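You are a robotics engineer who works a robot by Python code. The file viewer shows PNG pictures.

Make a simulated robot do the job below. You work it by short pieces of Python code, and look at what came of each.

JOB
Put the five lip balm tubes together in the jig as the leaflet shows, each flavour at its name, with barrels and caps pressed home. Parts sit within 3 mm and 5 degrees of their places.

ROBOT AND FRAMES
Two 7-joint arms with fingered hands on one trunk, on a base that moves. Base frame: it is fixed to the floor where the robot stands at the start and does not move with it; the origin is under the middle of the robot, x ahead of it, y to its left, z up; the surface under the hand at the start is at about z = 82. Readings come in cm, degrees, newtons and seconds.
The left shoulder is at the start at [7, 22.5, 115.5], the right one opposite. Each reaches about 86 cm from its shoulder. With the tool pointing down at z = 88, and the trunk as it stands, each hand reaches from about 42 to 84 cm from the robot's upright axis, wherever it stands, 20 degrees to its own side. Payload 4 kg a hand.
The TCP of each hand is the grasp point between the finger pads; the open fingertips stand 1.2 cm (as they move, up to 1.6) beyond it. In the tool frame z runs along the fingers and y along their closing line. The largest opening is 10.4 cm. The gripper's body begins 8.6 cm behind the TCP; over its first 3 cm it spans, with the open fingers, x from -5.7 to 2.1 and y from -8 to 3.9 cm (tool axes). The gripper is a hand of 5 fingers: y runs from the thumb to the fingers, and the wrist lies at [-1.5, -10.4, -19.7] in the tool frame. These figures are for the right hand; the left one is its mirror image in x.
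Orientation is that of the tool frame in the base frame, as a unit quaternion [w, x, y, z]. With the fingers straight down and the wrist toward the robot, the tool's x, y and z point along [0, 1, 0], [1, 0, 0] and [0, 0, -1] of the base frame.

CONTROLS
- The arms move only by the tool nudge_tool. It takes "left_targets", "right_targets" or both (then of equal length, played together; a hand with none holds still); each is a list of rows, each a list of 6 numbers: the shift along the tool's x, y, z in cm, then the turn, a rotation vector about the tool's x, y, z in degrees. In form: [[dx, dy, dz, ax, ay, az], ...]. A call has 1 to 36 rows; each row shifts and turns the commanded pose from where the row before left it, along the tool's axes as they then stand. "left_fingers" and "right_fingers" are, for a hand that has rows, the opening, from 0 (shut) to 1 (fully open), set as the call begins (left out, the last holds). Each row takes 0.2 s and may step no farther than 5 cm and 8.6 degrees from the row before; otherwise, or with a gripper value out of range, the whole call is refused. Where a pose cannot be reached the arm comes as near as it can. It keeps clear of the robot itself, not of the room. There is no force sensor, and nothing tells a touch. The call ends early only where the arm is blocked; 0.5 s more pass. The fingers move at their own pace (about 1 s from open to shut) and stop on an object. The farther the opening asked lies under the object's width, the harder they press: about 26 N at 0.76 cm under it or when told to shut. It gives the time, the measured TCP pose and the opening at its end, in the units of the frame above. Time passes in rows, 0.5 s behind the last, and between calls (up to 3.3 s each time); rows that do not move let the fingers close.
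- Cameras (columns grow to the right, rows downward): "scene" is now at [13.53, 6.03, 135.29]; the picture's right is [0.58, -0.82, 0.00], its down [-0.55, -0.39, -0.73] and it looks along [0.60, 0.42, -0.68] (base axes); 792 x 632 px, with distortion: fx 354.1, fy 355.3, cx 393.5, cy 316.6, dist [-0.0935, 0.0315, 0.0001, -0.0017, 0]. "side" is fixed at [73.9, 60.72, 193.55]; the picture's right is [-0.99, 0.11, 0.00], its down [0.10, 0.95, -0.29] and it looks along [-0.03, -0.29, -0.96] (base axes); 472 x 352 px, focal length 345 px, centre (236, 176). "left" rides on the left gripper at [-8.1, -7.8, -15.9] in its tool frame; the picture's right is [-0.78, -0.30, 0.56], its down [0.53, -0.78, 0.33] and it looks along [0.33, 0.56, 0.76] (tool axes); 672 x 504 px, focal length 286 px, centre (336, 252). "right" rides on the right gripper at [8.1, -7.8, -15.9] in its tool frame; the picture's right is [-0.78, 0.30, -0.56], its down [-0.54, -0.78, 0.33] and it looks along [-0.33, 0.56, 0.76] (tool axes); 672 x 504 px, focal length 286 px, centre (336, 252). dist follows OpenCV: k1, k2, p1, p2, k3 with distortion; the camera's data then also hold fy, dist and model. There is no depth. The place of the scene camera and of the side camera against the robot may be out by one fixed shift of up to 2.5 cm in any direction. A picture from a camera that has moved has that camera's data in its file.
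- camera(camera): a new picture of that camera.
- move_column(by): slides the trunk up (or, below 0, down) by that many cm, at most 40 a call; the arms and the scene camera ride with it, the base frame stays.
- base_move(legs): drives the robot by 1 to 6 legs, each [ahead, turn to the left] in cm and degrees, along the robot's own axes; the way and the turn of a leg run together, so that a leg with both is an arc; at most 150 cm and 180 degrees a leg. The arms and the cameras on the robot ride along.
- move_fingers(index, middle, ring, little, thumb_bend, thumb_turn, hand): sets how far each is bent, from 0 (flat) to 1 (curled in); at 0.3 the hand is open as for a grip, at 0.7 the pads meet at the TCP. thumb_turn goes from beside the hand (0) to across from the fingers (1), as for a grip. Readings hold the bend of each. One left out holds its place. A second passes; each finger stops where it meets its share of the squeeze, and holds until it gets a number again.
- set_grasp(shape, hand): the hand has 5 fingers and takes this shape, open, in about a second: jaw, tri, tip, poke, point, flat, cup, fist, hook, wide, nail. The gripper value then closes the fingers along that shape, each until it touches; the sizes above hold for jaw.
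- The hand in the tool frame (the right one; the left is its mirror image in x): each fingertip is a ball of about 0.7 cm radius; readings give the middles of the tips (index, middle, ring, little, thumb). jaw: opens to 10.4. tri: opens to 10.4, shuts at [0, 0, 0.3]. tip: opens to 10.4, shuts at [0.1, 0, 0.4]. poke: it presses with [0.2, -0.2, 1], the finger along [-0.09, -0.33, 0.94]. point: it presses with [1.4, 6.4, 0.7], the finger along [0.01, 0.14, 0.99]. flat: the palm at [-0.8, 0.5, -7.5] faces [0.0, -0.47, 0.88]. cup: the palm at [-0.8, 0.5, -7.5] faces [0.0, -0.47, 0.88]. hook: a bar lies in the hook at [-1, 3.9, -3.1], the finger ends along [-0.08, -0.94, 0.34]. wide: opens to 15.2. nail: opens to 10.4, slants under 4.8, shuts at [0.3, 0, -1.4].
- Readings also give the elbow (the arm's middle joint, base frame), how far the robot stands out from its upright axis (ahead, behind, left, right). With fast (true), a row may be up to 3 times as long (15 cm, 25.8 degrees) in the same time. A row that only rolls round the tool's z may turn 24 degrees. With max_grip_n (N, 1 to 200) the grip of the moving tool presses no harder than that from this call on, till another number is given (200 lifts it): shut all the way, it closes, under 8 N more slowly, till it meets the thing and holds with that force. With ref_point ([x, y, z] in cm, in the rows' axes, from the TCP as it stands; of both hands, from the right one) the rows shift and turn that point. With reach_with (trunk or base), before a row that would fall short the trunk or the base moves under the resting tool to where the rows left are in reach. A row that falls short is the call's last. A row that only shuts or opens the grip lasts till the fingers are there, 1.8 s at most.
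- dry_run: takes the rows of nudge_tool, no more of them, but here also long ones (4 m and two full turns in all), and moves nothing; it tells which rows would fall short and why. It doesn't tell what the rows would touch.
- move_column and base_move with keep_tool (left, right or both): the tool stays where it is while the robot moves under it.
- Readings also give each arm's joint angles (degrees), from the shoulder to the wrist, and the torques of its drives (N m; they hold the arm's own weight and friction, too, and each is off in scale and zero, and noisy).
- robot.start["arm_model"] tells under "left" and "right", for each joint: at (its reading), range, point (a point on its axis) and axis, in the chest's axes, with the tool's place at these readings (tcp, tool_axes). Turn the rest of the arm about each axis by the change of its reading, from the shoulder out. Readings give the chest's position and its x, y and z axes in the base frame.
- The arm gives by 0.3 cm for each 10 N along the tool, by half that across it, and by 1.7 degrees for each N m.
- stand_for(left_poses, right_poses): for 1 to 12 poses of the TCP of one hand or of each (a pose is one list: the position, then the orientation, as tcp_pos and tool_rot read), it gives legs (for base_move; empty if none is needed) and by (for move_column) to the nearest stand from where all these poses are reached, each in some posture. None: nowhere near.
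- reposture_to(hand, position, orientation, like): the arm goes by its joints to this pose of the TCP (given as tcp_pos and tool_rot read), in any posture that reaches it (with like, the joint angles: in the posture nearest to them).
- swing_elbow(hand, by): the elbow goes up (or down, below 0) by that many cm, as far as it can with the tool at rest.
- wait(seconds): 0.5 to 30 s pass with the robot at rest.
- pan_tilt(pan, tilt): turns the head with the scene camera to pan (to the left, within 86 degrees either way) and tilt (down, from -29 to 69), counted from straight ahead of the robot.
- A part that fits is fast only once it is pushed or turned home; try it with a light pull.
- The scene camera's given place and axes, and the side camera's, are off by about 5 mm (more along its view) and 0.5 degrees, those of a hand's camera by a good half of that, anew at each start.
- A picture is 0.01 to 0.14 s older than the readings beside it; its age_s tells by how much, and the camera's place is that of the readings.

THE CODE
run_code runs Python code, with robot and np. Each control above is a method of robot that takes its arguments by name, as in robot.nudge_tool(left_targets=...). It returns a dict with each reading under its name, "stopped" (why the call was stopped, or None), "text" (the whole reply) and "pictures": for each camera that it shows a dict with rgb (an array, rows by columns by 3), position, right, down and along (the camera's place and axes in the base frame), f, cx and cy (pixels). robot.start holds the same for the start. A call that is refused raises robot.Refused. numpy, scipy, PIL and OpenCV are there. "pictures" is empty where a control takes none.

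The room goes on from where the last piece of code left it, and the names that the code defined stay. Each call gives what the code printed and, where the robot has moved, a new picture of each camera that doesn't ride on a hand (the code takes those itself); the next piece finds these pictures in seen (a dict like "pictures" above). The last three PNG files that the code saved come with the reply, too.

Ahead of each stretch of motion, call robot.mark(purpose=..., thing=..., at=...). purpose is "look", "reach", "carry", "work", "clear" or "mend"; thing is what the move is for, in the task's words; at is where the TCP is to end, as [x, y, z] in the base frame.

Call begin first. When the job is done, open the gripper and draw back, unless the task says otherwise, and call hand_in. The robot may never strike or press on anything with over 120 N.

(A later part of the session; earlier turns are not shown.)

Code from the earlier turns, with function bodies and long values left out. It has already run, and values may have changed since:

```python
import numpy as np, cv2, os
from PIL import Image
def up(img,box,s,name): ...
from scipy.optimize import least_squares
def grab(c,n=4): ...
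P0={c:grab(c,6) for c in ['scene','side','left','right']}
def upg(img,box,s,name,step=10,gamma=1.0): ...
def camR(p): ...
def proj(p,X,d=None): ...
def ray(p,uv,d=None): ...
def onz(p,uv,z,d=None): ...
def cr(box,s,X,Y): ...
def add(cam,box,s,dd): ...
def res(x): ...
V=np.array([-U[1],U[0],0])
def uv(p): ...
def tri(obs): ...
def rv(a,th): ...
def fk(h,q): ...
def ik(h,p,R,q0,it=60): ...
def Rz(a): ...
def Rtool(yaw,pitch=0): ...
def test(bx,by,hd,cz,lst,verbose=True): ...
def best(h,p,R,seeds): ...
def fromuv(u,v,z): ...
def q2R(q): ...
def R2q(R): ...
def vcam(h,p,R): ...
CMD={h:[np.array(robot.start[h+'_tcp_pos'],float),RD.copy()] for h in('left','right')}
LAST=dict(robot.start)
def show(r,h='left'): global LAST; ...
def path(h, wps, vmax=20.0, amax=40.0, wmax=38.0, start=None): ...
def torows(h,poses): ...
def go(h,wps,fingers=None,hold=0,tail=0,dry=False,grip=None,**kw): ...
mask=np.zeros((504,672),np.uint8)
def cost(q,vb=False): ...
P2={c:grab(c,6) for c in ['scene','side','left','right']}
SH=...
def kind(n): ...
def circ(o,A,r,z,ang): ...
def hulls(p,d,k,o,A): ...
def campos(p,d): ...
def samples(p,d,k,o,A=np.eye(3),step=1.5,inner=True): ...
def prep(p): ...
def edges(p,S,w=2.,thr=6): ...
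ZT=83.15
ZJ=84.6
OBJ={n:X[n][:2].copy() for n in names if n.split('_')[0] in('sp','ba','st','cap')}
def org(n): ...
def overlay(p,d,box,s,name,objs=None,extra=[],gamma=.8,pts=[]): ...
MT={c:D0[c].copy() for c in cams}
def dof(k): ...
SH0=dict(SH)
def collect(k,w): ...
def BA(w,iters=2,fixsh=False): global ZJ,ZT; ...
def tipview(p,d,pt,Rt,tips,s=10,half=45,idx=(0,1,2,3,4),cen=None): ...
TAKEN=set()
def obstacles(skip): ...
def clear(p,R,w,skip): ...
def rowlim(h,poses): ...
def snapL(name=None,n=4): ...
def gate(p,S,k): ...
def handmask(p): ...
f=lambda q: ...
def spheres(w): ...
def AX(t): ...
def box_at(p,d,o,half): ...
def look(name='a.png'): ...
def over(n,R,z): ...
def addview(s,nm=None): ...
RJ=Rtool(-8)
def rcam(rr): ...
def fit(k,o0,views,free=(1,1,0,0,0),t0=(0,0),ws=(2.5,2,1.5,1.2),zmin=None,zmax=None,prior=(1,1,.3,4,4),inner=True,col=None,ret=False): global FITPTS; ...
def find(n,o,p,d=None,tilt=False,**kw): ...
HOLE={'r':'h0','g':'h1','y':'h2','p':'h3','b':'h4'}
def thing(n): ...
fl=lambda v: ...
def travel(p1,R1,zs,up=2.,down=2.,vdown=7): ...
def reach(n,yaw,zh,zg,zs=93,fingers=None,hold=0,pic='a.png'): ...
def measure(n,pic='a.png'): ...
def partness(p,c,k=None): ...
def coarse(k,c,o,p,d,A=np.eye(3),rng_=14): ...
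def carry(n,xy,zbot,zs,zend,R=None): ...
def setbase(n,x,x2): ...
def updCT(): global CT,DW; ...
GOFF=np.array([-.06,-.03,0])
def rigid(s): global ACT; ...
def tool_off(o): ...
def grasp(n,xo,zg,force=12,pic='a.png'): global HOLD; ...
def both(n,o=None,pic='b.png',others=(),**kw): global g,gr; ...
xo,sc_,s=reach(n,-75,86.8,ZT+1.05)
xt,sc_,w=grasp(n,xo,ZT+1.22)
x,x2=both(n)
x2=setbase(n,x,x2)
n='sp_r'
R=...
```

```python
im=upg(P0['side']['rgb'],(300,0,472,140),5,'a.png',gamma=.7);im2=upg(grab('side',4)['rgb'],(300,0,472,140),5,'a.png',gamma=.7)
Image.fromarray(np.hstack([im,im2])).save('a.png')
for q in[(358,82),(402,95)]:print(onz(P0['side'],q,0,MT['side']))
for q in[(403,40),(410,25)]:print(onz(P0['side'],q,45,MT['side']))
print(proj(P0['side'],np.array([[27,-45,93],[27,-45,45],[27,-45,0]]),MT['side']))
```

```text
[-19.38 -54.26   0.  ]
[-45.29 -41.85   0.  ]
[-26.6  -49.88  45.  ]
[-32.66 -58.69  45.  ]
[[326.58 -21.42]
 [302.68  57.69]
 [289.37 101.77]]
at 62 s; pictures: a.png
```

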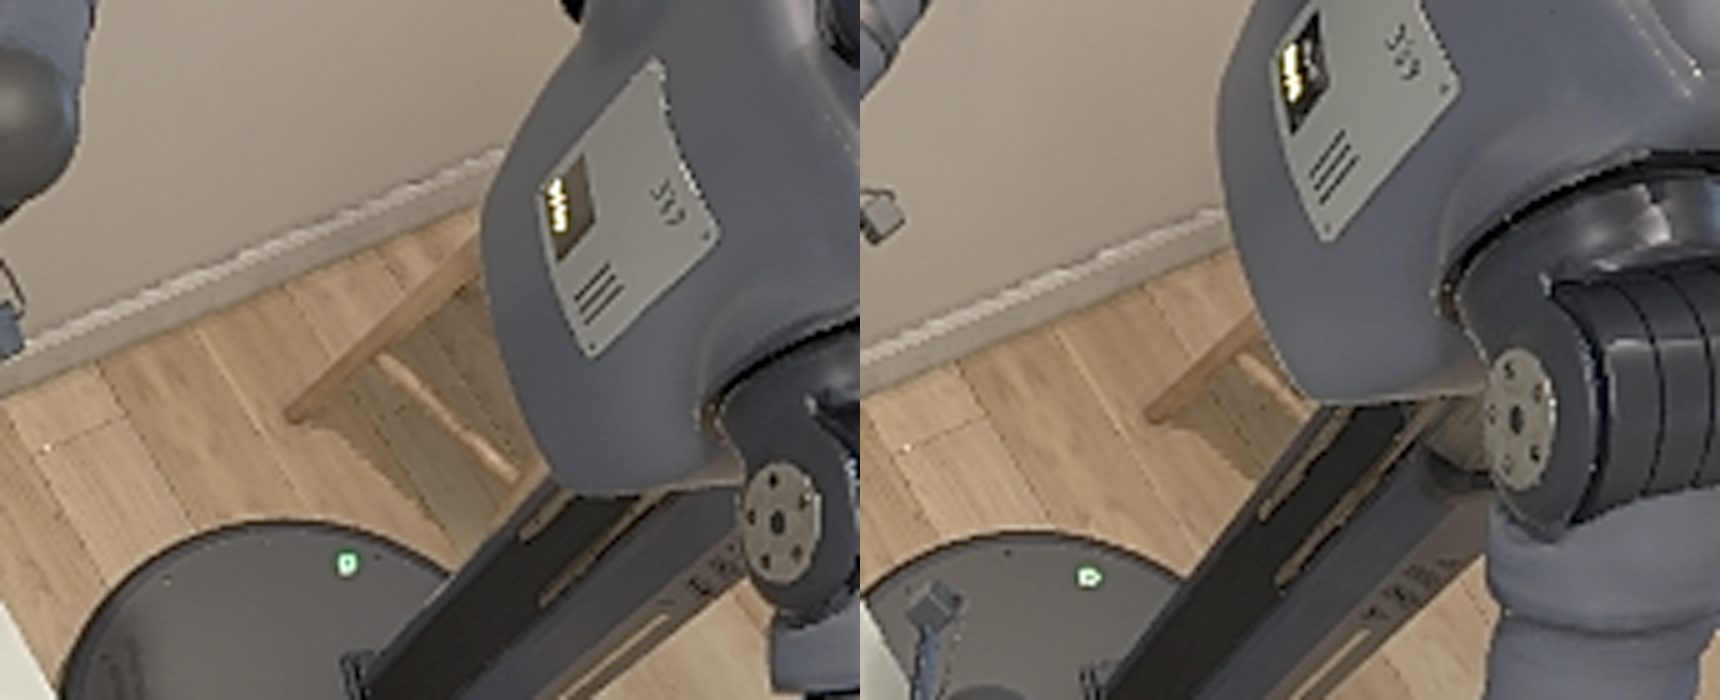

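```python
RREF=grab('right',6)
n='sp_r';R=Rtool(-28);p=over(n,R,104.)
robot.mark(purpose='reach',thing=thing(n),at=fl([p[0],p[1],ZT+1.2]))
p0=CMD['left'][0]
wp=[(p0+[0,0,2],None,0,8),(np.r_[p0[:2],94.5],None,3.5,15),(p,R)]
go('left',wp,dry=True)
r=go('left',wp);assert not r['stopped']
r=robot.move_column(by=-13,keep_tool='right');CMD['left'][0]=CMD['left'][0]-[0,0,13];show(r,'right');show(r,'left')
xo,sc_,s=measure(n)
g=rigid(s);xb=find('ba_r',org('ba_r'),g);print(xb,org('ba_r'))
```

```text
16 every row is in reach
left fingertips at the last pose, as now bent (base frame): [[80.3, 51.6, 103.6], [81.1, 53.3, 103.6], [79.1, 56.1, 109.7], [79.5, 57.2, 110.4], [76.2, 54.8, 103.7]]
t 65.6 stopped None | pos [ 78.21  53.42 103.98] meas-cmd [-0.22 -0.13 -0.02] rot [0.08 0.31 0.1 ] w 3.29
   q [65.6, 44.3, -20.6, 34.3, 66.6, -78.5, -54.3] elbow [42.76, 44.99, 119.57] chest [13.06, 0.08, 128.03]
t 68.2 stopped None | pos [59.91 -3.4  91.49] meas-cmd [ 0.15  0.03 -0.03] rot [0.11 0.19 0.02] w 10.37
   q [16.1, 46.7, -42.5, 123.5, -145.6, 11.1, -153.9] elbow [28.06, -45.46, 92.61] chest [13.1, -0.06, 114.97]
t 68.2 stopped None | pos [78.41 53.52 90.95] meas-cmd [-0.02 -0.03 -0.05] rot [0.14 0.22 0.16] w 3.29
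   q [65.6, 44.3, -20.4, 34.5, 66.3, -78.5, -54.2] elbow [42.73, 45.01, 106.63] chest [13.1, -0.06, 114.97]
cam in cmd frame [ -8.21  -7.81 -15.92] rot [0.02 0.22 0.31]
sp_r found [78.46 53.46 83.09] shift [ 0.08 -0.05] [(119, 0.13)] 0.76 tool [0.04 0.1  7.86]
(array([77.33, 57.56, 83.09,  0.  ,  0.  ]), [(96, 0.16)], 0.36) [77.25 57.57 83.09]
at 68 s; pictures: scene, side, a.png
```

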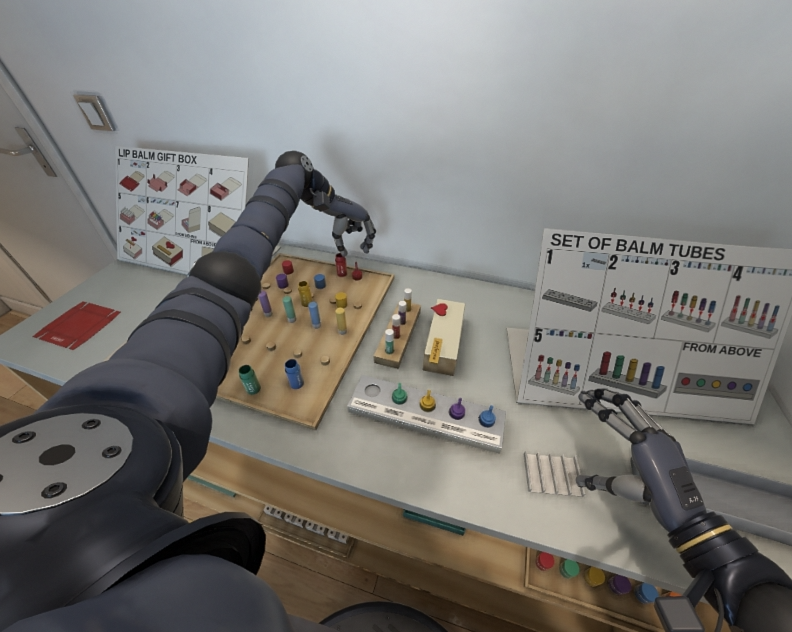

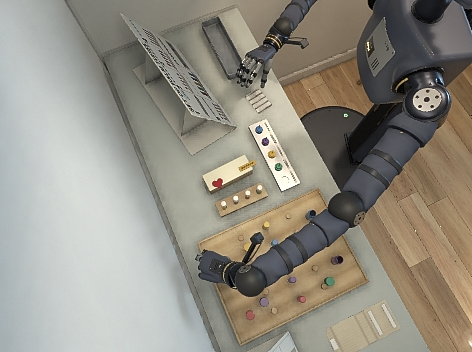

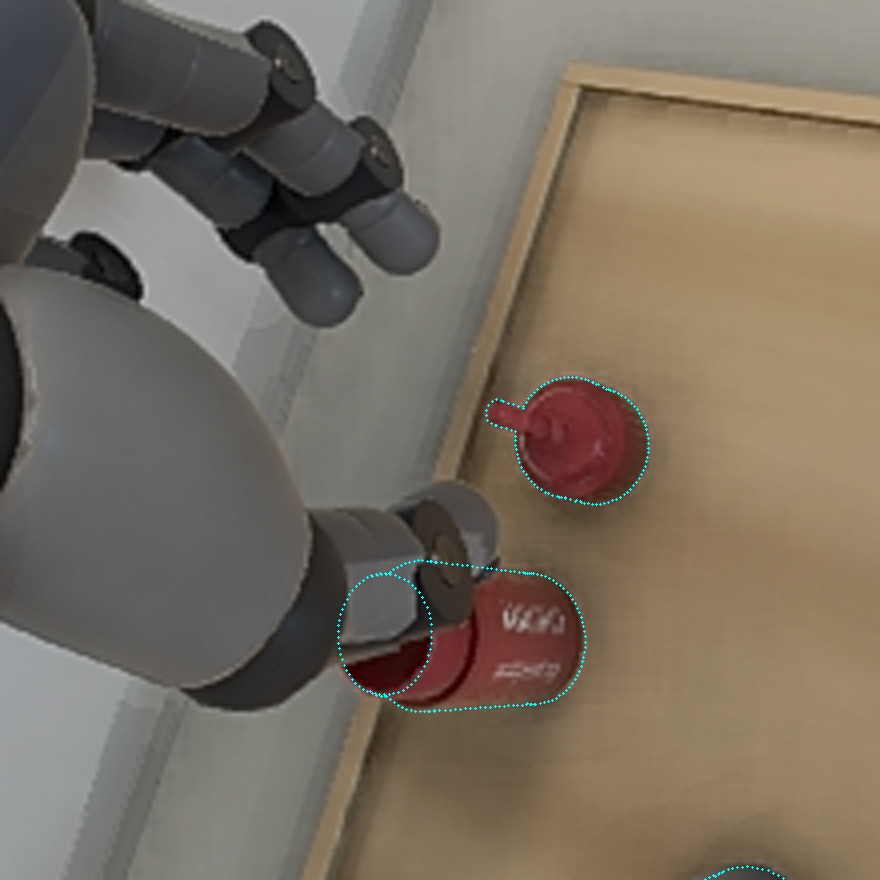

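```python
R=CMD['left'][1];p0=CMD['left'][0];p=np.r_[(p0+xo-ACT[1]@np.r_[GOFF[:2],0]-ACT[0])[:2],ZT+1.15]
go('left',[(p,R)],dry=True)
r=go('left',[(np.r_[p[:2],89.6],R,.8,6),(p,R,0,4.5)],amax=20);assert not r['stopped']
r=go('left',[],fingers=0,grip=12,hold=1)
s=look();g=rigid(s);x,info,sc_=find(n,xo,g);xt,info,_=fit('sp',x[:3],[(g,None)],free=(1,1,0,1,1),col='r');HOLD=tool_off(x[:3]);print(HOLD,xt,info,sc_,r['left_fingertips']);TAKEN.add(n)
overlay(g,None,(240,220,440,440),5,'a.png',objs=['ba_r'],extra=[('sp',xt[:3],AX(xt[3:]))]);
```

```text
5 every row is in reach
left fingertips at the last pose, as now bent (base frame): [[80.3, 51.6, 83.7], [81.0, 53.2, 83.8], [79.1, 56.1, 89.8], [79.5, 57.2, 90.4], [76.2, 54.7, 83.9]]
t 70.2 stopped None | pos [78.59 53.46 84.29] meas-cmd [ 0.03 -0.12  0.05] rot [0.14 0.22 0.16] w 3.29
   q [63.0, 41.1, -19.1, 26.0, 66.8, -71.8, -61.6] elbow [43.55, 44.05, 105.14] chest [13.07, -0.07, 114.97]
t 71.3 stopped None | pos [78.6  53.51 84.26] meas-cmd [ 0.04 -0.07  0.02] rot [0.24 0.28 0.16] w 1.58
   q [63.1, 41.1, -19.1, 25.7, 66.8, -71.7, -61.7] elbow [43.55, 44.05, 105.14] chest [13.07, -0.05, 114.97]
cam in cmd frame [ -8.17  -7.92 -16.07] rot [0.1  0.25 0.32]
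[-0.06 -0.01  1.19] [78.4  53.53 83.09 -0.02  0.28] [(147, 0.17)] 0.66 [[-0.94, 1.57, 0.46], [0.93, 1.48, 0.39], [2.5, -0.68, -5.55], [3.64, -0.79, -6.3], [0.04, -1.87, 0.29]]
at 71 s; pictures: scene, side, a.png
```

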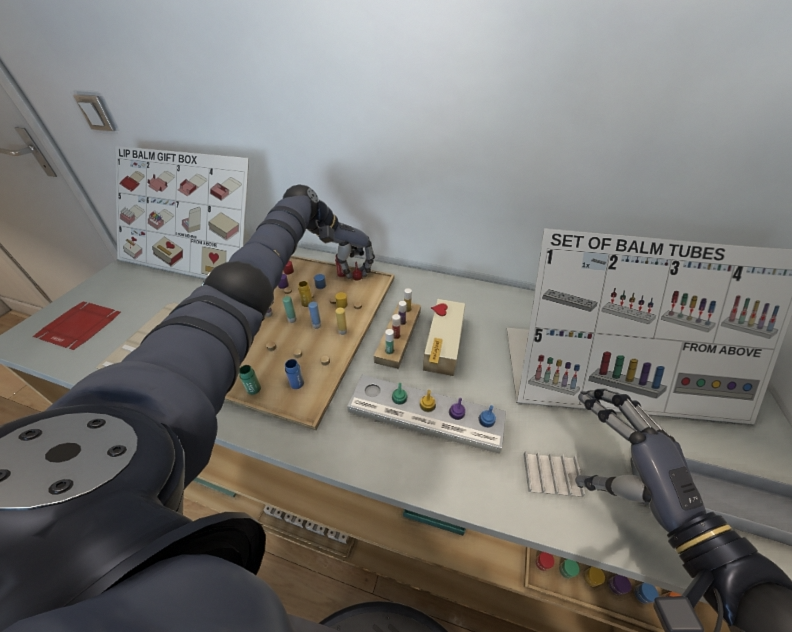

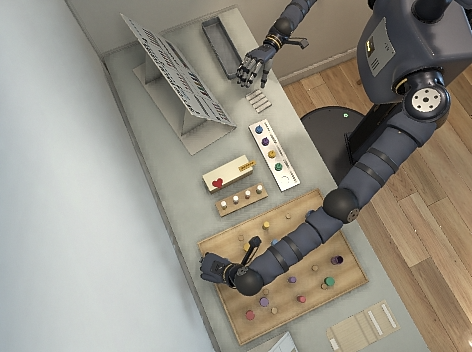

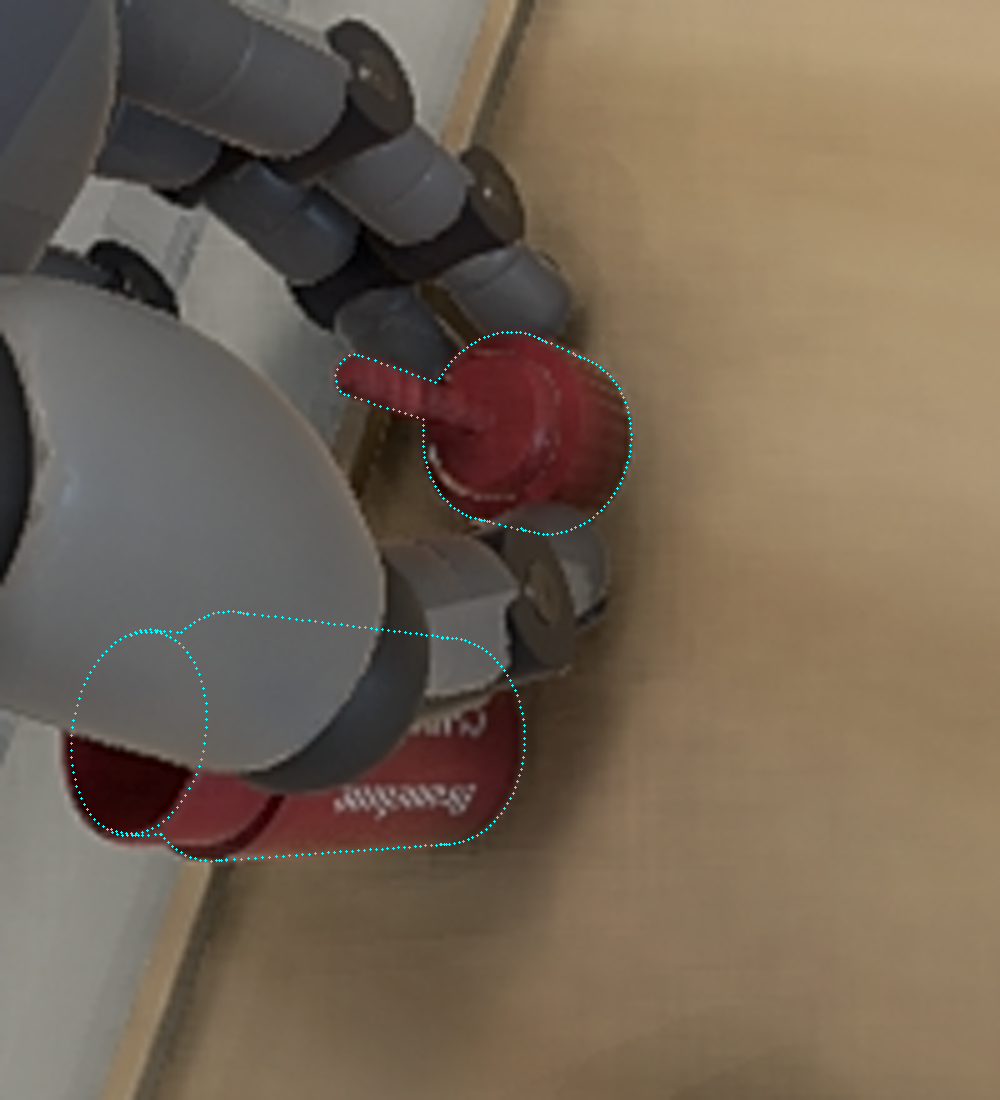

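```python
tgt=np.r_[OBJ['h0'],ZJ+.9]-RJ@HOLD
robot.mark(purpose='carry',thing=thing(n),at=fl([tgt[0],tgt[1],ZJ+1.1]))
r=robot.move_column(by=13,keep_tool='right');CMD['left'][0]=CMD['left'][0]+[0,0,13];show(r,'right');show(r,'left')
r=go('left',[(np.r_[tgt[:2],93.5],RJ,3),(tgt+[0,0,1.5],RJ,0,13),(tgt,RJ,0,5)]);assert not r['stopped']
# re-register the resting right camera on things that have not moved
refp=P2['right'];refd=dof('right2');G0=cv2.cvtColor(refp['rgb'],cv2.COLOR_RGB2GRAY)
def planeof(a,b,c):nn=np.cross(b-a,c-a);return nn/np.linalg.norm(nn),a
regs=[([(330,150),(400,170),(330,300),(282,318)],planeof(fromuv(66.1,-13.95,82.6),fromuv(80.9,-11.46,109.07),fromuv(87.75,-52.2,109.2))),
 ([(365,140),(630,240),(600,262),(440,188),(360,180)],planeof(fromuv(66.1,-13.95,82.6),fromuv(80.9,-11.46,109.07),fromuv(87.75,-52.2,109.2))),
 ([(5,217),(20,217),(203,322),(188,333),(5,228)],(np.array([0,0,1.]),np.array([0,0,ZJ+.05]))),
 ([(176,228),(250,224),(264,238),(215,243)],(np.array([0,0,1.]),np.array([0,0,87.1]))),
 ([(180,360),(280,380),(280,470),(178,435)],(np.array([0,0,1.]),np.array([0,0,82.9]))),
 ([(5,50),(125,78),(70,125),(5,120)],planeof(fromuv(79.7,53.1,82.6),fromuv(78.4,94.3,82.6),fromuv(93,53.5,109)))]
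FP=[];FX=[]
for pl,(nn,a) in regs:
    m=np.zeros_like(G0);cv2.fillPoly(m,[np.array(pl,np.int32)],255);m[cv2.dilate(mask,np.ones((15,15)))>0]=0
    f_=cv2.goodFeaturesToTrack(G0,25,.05,6,mask=m)
    for q in (f_[:,0] if f_ is not None else []):
        c,v=ray(refp,q,refd);FP.append(q);FX.append(c+v*((a-c)@nn)/(v@nn))
FP=np.float32(FP);FX=np.array(FX)
def regright(p):
    nrm=lambda G:np.clip(128+4*(cv2.GaussianBlur(G.astype(np.float32),(0,0),.8)-cv2.GaussianBlur(G.astype(np.float32),(0,0),6)),0,255).astype(np.uint8)
    G=cv2.cvtColor(p['rgb'],cv2.COLOR_RGB2GRAY);q,st_,er=cv2.calcOpticalFlowPyrLK(nrm(G0),nrm(G),FP[:,None],None,winSize=(13,13),maxLevel=1);q=q[:,0];ok=(st_[:,0]>0)&(er[:,0]<14)&(np.linalg.norm(q-FP,axis=1)<5)
    so=least_squares(lambda d:np.r_[((proj(refp,FX[ok],refd+d)-q[ok])/.1).ravel(),d/.2],np.zeros(6),loss='cauchy')
    return refd+so.x,(int(ok.sum()),np.round(so.x,2),round(float(np.median(np.abs(so.fun[:-6]))*.1),2))
print(regright(RREF)[1]);RDF,inf=regright(grab('right',6));print(inf)
x,x2=both(n);print(OBJ['h0'])
```

```text
t 73.9 stopped None | pos [59.85 -3.47 91.4 ] meas-cmd [ 0.09 -0.04 -0.12] rot [0.11 0.19 0.02] w 10.37
   q [14.5, 43.0, -54.8, 103.7, -150.5, -9.7, -157.4] elbow [27.52, -43.76, 103.76] chest [13.07, -0.06, 127.95]
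t 73.9 stopped None | pos [78.51 53.53 97.19] meas-cmd [-0.05 -0.05 -0.05] rot [-0.02  0.26  0.26] w 1.49
   q [62.9, 41.2, -19.2, 26.0, 67.0, -71.7, -61.6] elbow [43.4, 43.7, 118.03] chest [13.07, -0.06, 127.95]
t 77.3 stopped None | pos [53.3  29.11 86.33] meas-cmd [-0.03 -0.02 -0.04] rot [ 0.09  0.08 -0.03] w 1.63
   q [-16.2, 45.6, -7.4, 124.7, 26.1, -60.5, 24.0] elbow [15.51, 45.65, 104.92] chest [13.09, -0.06, 127.94]
(91, array([0.02, 0.04, 0.02, 0.02, 0.  , 0.01]), 0.05)
(98, array([ 0.01,  0.06,  0.07, -0.  , -0.  ,  0.01]), 0.06)
cam in cmd frame [ -8.03  -7.92 -15.82] rot [-0.03  0.08 -0.04]
sp_r left only [53.36 29.07 85.08] 0.75 both [53.31 29.07 85.15  1.77 -1.  ] [(149, 0.21), (120, 0.27)] [0.02 0.02 0.02 0.38 0.4 ]
[53.31 29.07]
at 77 s; pictures: scene, side, b.png
```

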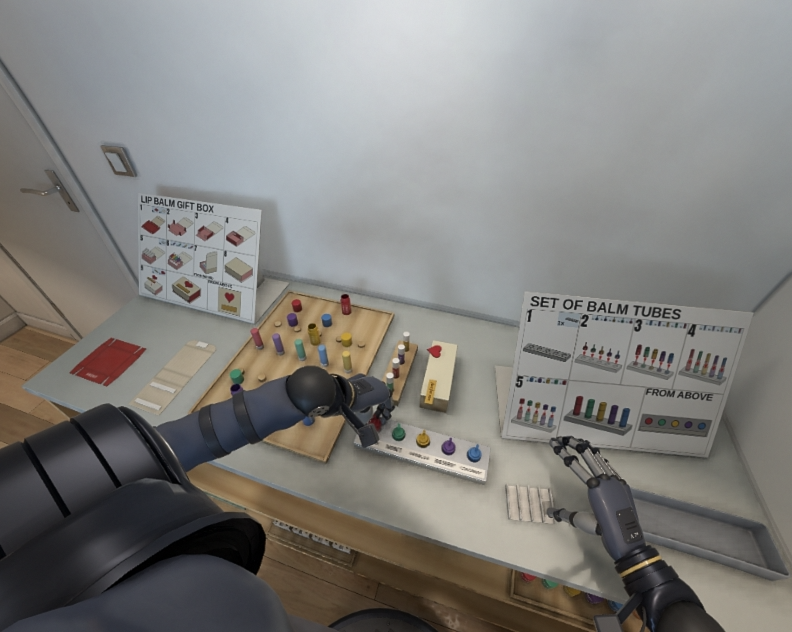

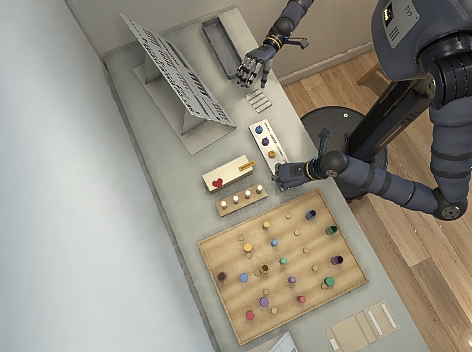

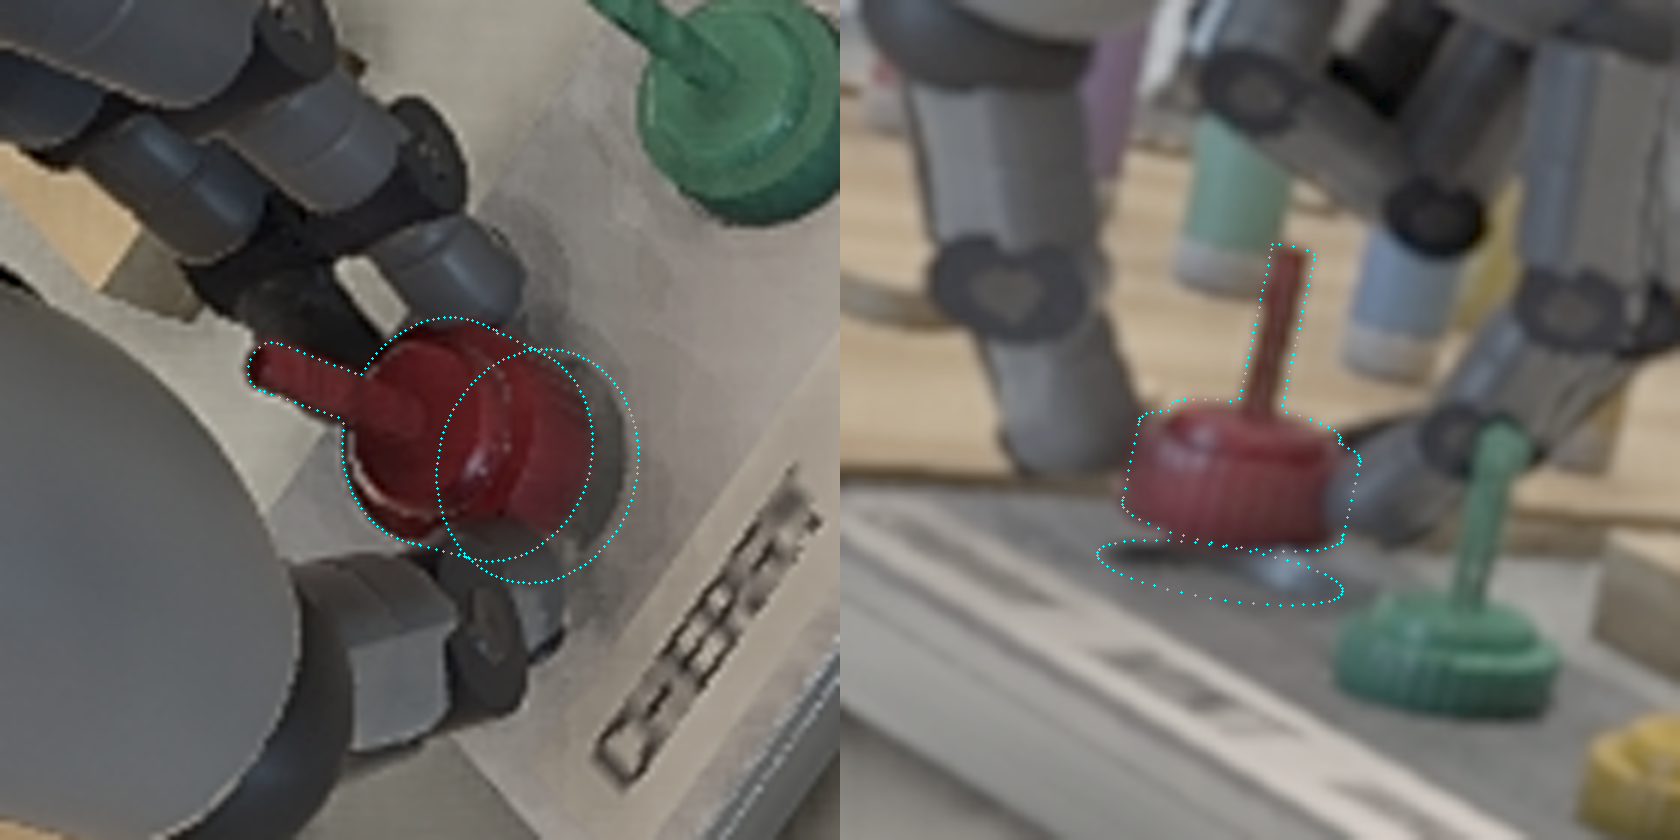

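```python
x2=setbase(n,x,x2)
SH['aR2']=SH0['aR2']=1.1
n='ba_b';print(clear(np.r_[OBJ[n],ZT+3.2],RJ,3.8,TAKEN|{n}))
xo,sc_,s=reach(n,-8,90.6,ZT+3.2,zs=92.5,fingers=.37)
g=rigid(s);overlay(g,None,box_at(g,None,xo+[0,0,3],65),10,'a.png',objs=[],extra=[('ba',xo,np.eye(3))]);
```

```text
t 78.2 stopped None | pos [53.27 29.23 85.62] meas-cmd [-0.05  0.1   0.24] rot [ 0.16 -0.01 -0.11] w 1.62
   q [-16.8, 45.1, -7.7, 123.7, 25.4, -59.1, 23.6] elbow [15.1, 45.83, 104.8] chest [13.06, -0.08, 127.95]
t 79.7 stopped None | pos [53.24 29.22 85.36] meas-cmd [-0.08  0.09 -0.02] rot [ 0.09  0.08 -0.11] w 3.5
   q [-16.9, 45.0, -7.8, 123.6, 25.3, -59.0, 23.6] elbow [14.82, 45.8, 104.71] chest [13.07, -0.07, 127.94]
cam in cmd frame [ -8.02  -8.05 -15.91] rot [ 0.1   0.17 -0.03]
sp_r left only [53.37 29.18 83.85] 0.64 both [53.04 29.02 84.3  -3.46 11.72] [(150, 0.16), (78, 0.14)] [0.02 0.02 0.03 0.43 0.51]
(np.float64(3.175256028741436), 'ba_g')
t 82.0 stopped None | pos [46.99 41.83 90.54] meas-cmd [-0.13 -0.11 -0.06] rot [ 0.09  0.08 -0.11] w 3.84
   q [-48.9, 51.2, 31.2, 125.4, 54.1, -49.2, 3.5] elbow [6.31, 48.82, 113.7] chest [13.06, -0.07, 127.94]
cam in cmd frame [ -8.27  -8.12 -15.84] rot [0.   0.09 0.04]
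ba_b found [47.2  41.93 83.09] shift [0.11 0.05] [(184, 0.18)] 0.71 tool [0.14 0.23 7.43]
at 82 s; pictures: scene, side, b.png, a.png
```

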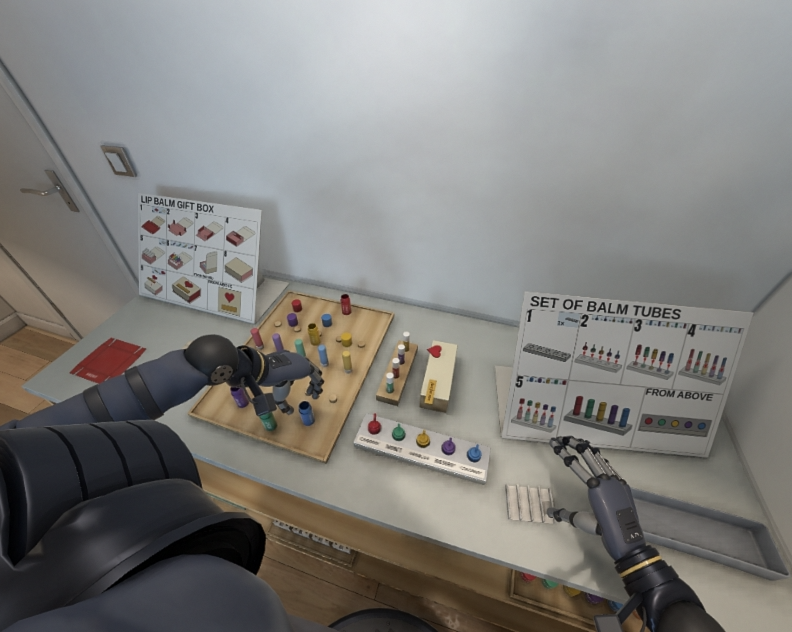

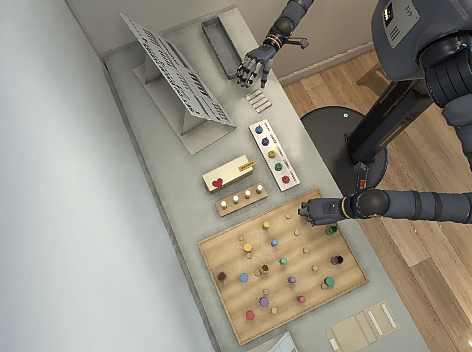

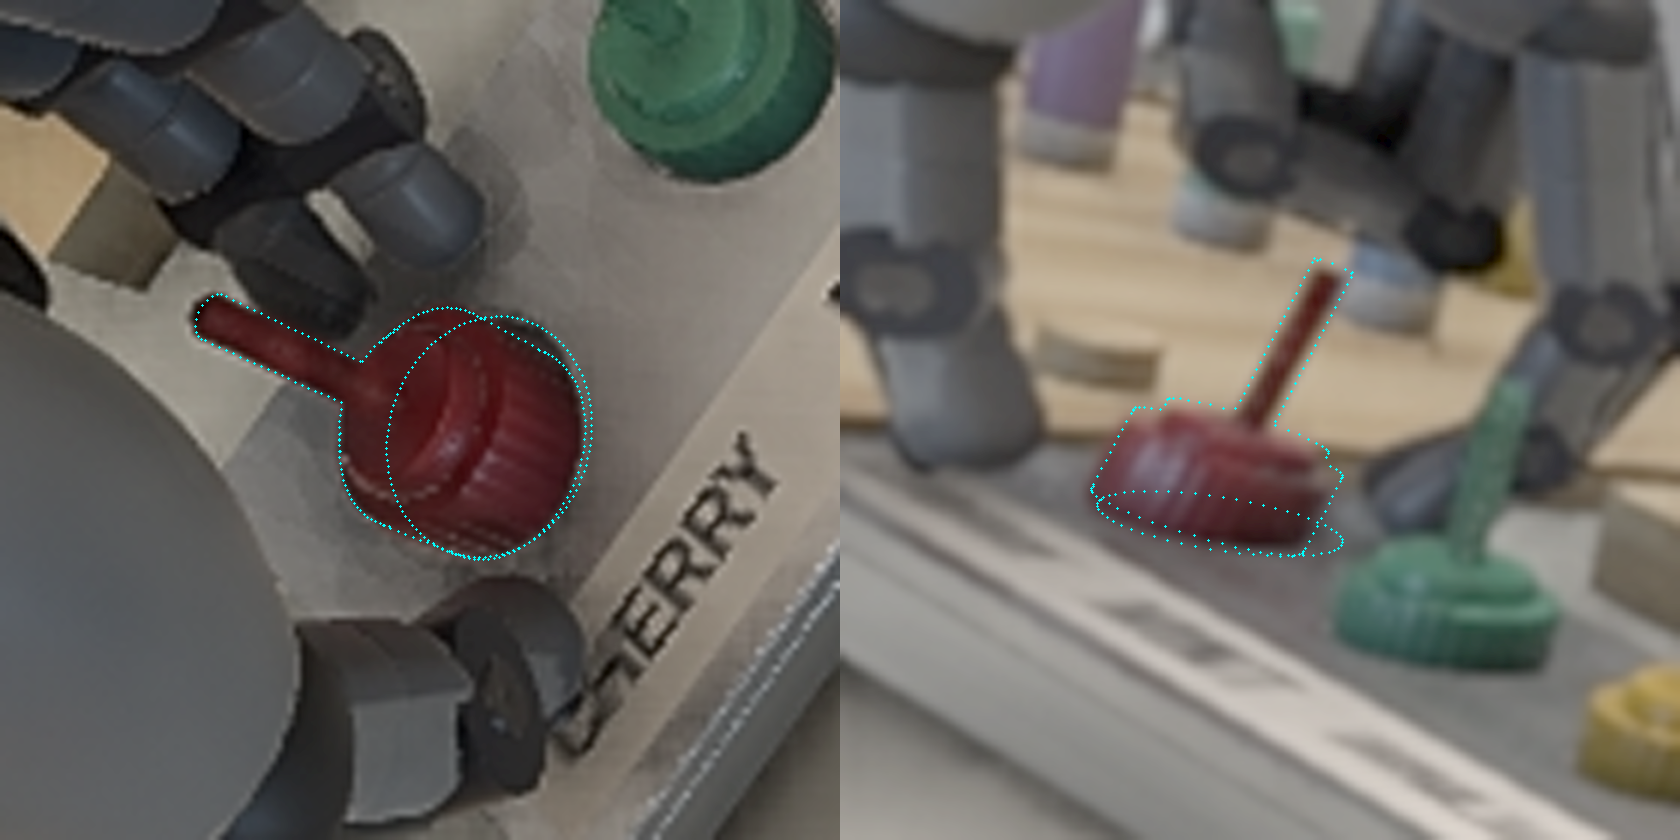

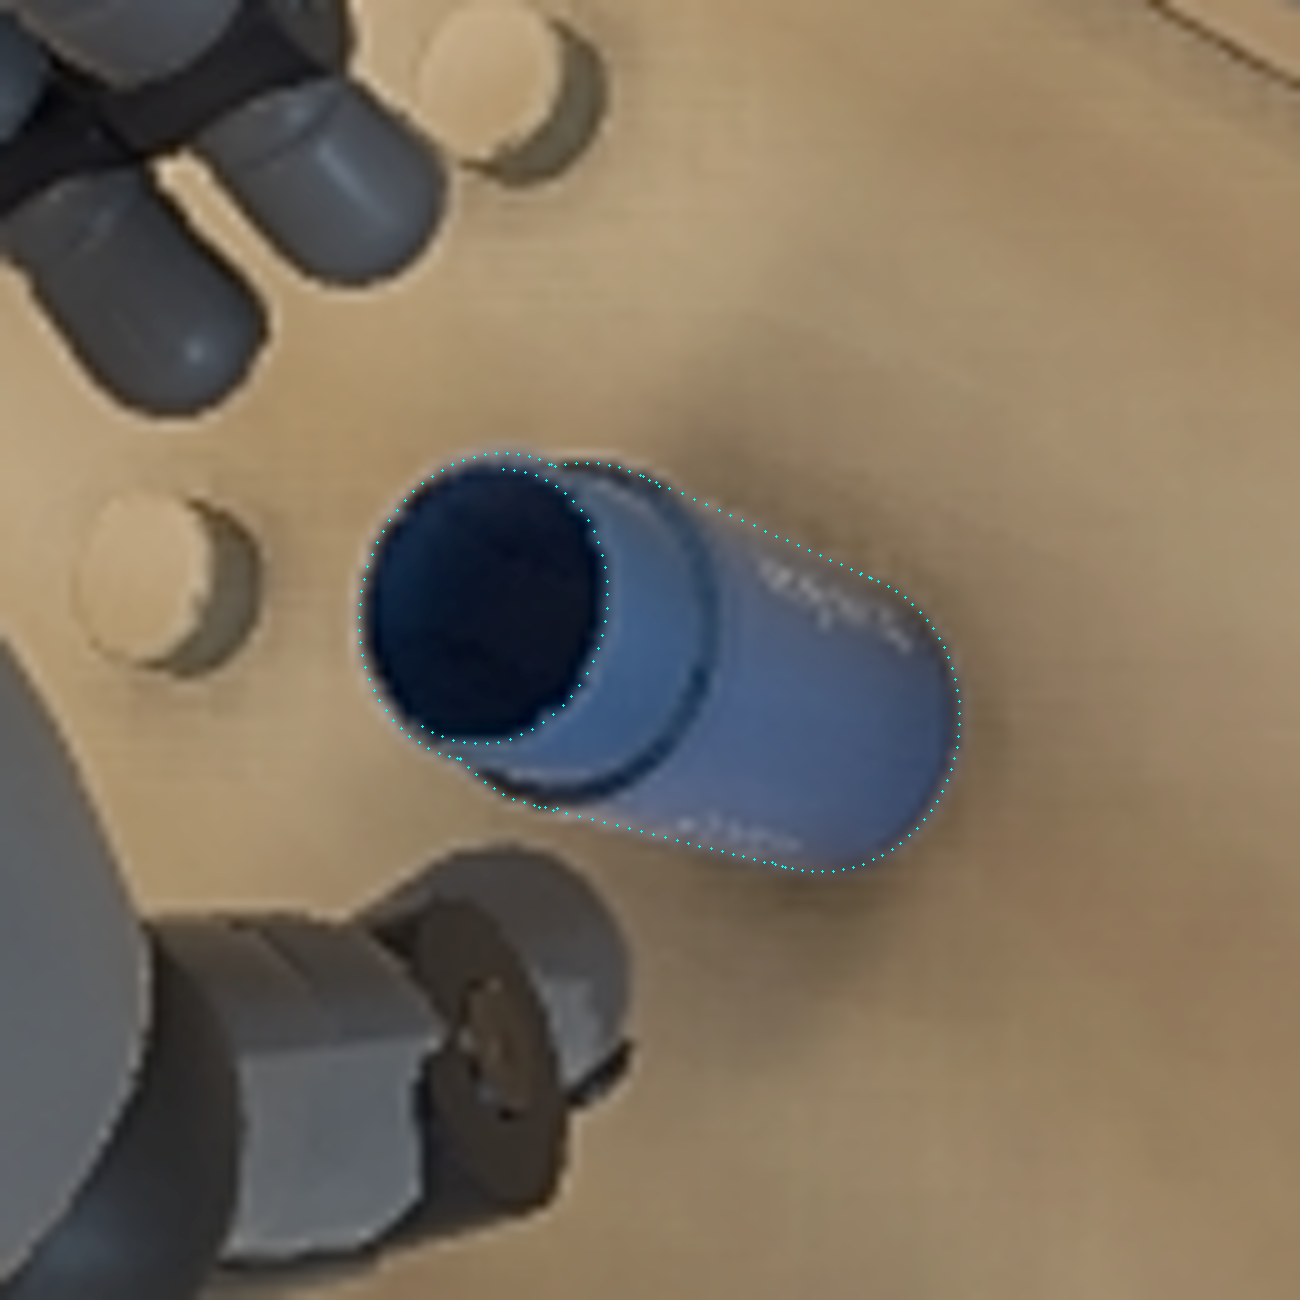

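```python
gr=rcam(grab('right',8));RDF,inf=regright(gr);print(inf);sc=grab('scene',8);g=rigid(s)
xr,info,sd_=fit('sp',x2[:3],[(g,None),(gr,RDF),(sc,MT['scene'])],free=(1,1,1,1,1),t0=x2[3:],col='r',ws=(3,2,1.5,1.2),zmin=.3);print(xr,info,sd_)
ex=[('sp',xr[:3],AX(xr[3:]))]
for c in'gypb':
    m='sp_'+c;o=np.r_[OBJ[HOLE[c]],83.87];vs=[(gr,RDF),(sc,MT['scene'])]+([(g,None)] if c in'gy' else [])
    y,info,sd_=fit('sp',o,vs,free=(1,1,1,1,1),col=c,ws=(3,2,1.5,1.2),zmin=.6);print(m,y,y[:2]-o[:2],info);ex.append(('sp',y[:3],AX(y[3:])))
overlay(gr,RDF,(20,170,240,330),7,'a.png',objs=[],extra=ex,gamma=.7)
overlay(g,None,(400,0,672,220),6,'b.png',objs=['h0','h1','h2'],extra=ex);
```

```text
(110, array([ 0.02,  0.05,  0.05, -0.  ,  0.01, -0.  ]), 0.05)
[53.04 29.06 84.27 -4.4  11.83] [(122, 0.14), (96, 0.21), (50, 0.42)] [0.02 0.01 0.02 0.26 0.42]
sp_g [54.93 24.4  84.01 -0.52 -0.48] [0.05 0.1 ] [(87, 0.24), (28, 0.37), (105, 0.2)]
sp_y [56.6  19.7  83.99 -0.64 -0.52] [0.16 0.17] [(86, 0.32), (26, 0.32), (113, 0.15)]
sp_p [58.06 14.72 83.88  0.47 -0.17] [ 0.06 -0.03] [(116, 0.21), (30, 0.23)]
sp_b [59.64  9.91 83.9  -0.96  0.59] [ 0.07 -0.08] [(122, 0.19), (34, 0.17)]
at 82 s; pictures: a.png, b.png
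```

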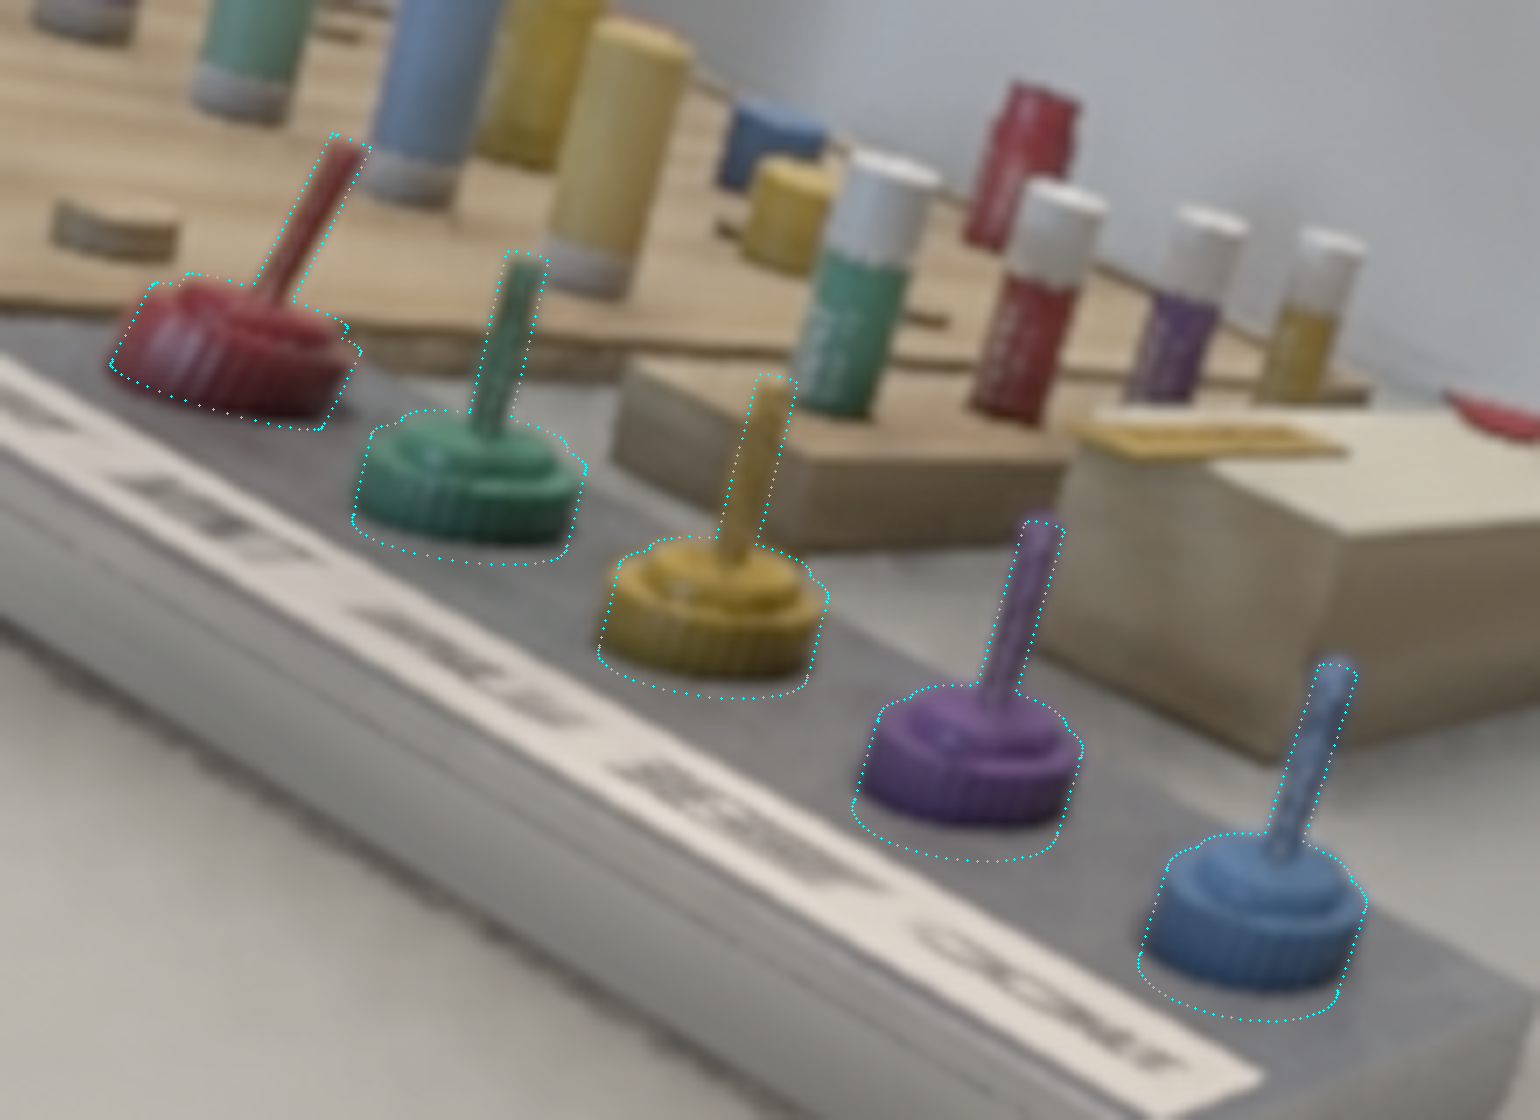

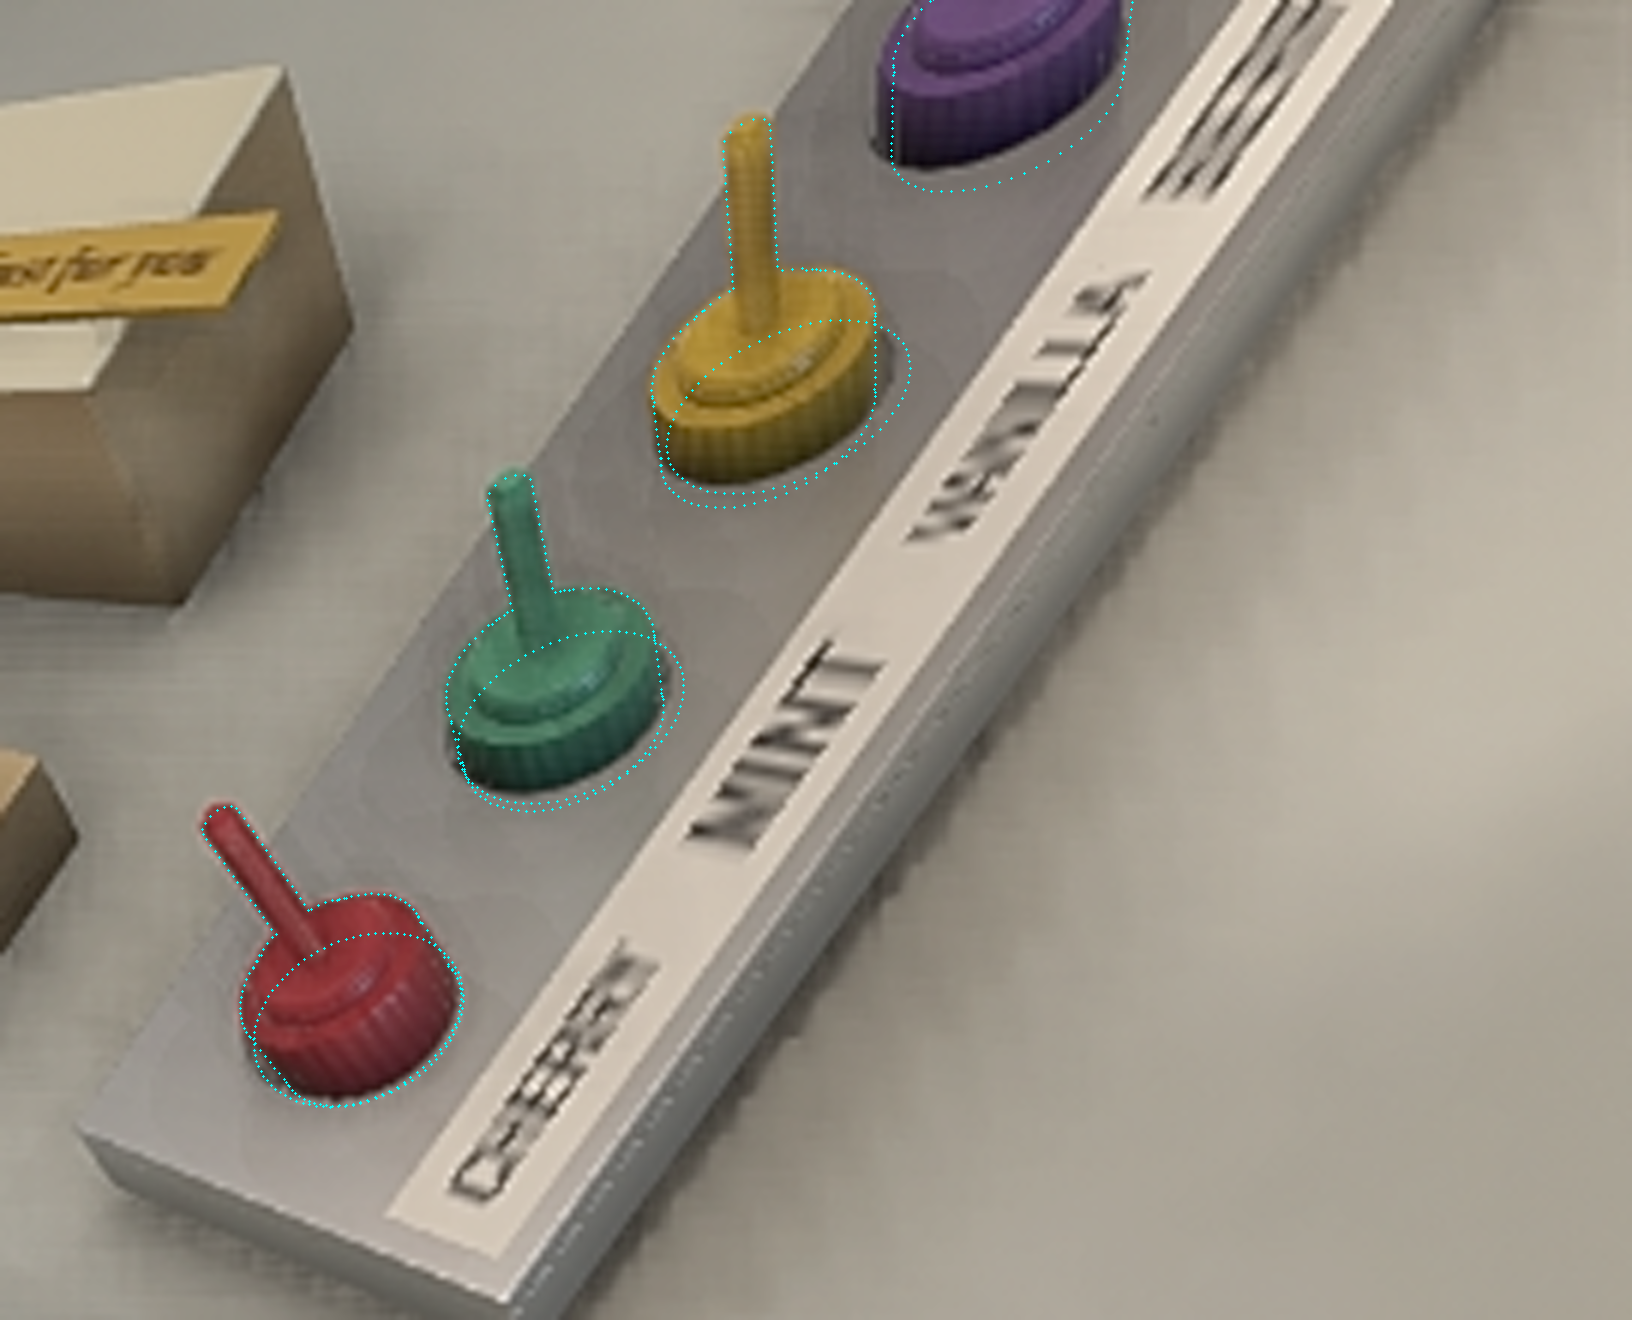

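```python
n='sp_r';cR=xr[:3].copy();R=Rtool(10);pd=np.array([np.cos(np.radians(20)),np.sin(np.radians(20)),0])
TH=np.array([-.06,-2.68,.3])
p=np.r_[(cR-2.35*pd-R@TH)[:2],85.6]
robot.mark(purpose='mend',thing='cherry base',at=fl(p+.8*pd))
p0=CMD['left'][0]
r=go('left',[(np.r_[p[:2],91.5],R,2.5,12),(p+[0,0,1.5],R,0,10),(p,R,0,4)]);assert not r['stopped']
print(r['left_fingertips'])
s=look();g=rigid(s);gr=rcam(grab('right',5))
xr,info,sd_=fit('sp',xr[:3],[(g,None),(gr,RDF)],free=(1,1,1,1,1),t0=xr[3:],col='r',ws=(4,3,2,1.5,1.2),zmin=.3);print(xr,info,sd_)
th=ACT[0]+ACT[1]@(np.array(r['left_fingertips'][4])+[-.06,0,0]);print('thumb rel',(th-xr[:3])@pd,(th-xr[:3])@V,th[2])
ex=[('sp',xr[:3],AX(xr[3:]))];mid=xr[:3]+[0,0,1.5]
Image.fromarray(np.hstack([overlay(g,None,box_at(g,None,mid,70),6,'a.png',objs=[],extra=ex),overlay(gr,RDF,box_at(gr,RDF,mid,60),7,'a.png',objs=[],extra=ex,gamma=.6)])).save('a.png')
```

```text
t 84.7 stopped None | pos [53.46 28.72 85.82] meas-cmd [ 0.   -0.06  0.22] rot [-0.32 -0.03 -0.18] w 3.84
   q [-15.2, 35.8, -8.6, 126.3, 9.7, -70.9, 38.5] elbow [14.79, 41.45, 101.51] chest [13.07, -0.07, 127.94]
[[-0.74, 2.74, 0.38], [0.89, 2.56, 0.39], [2.53, -0.7, -5.66], [3.65, -0.83, -6.26], [0.02, -2.73, 0.31]]
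cam in cmd frame [ -7.93  -8.   -16.12] rot [-0.28 -0.06 -0.07]
[53.01 28.91 84.37 -3.87 12.09] [(153, 0.1), (46, 0.3)] [0.02 0.03 0.04 0.43 0.37]
thumb rel -2.34705751064988 0.08186824288512695 85.36146619844033
at 85 s; pictures: scene, side, a.png
```

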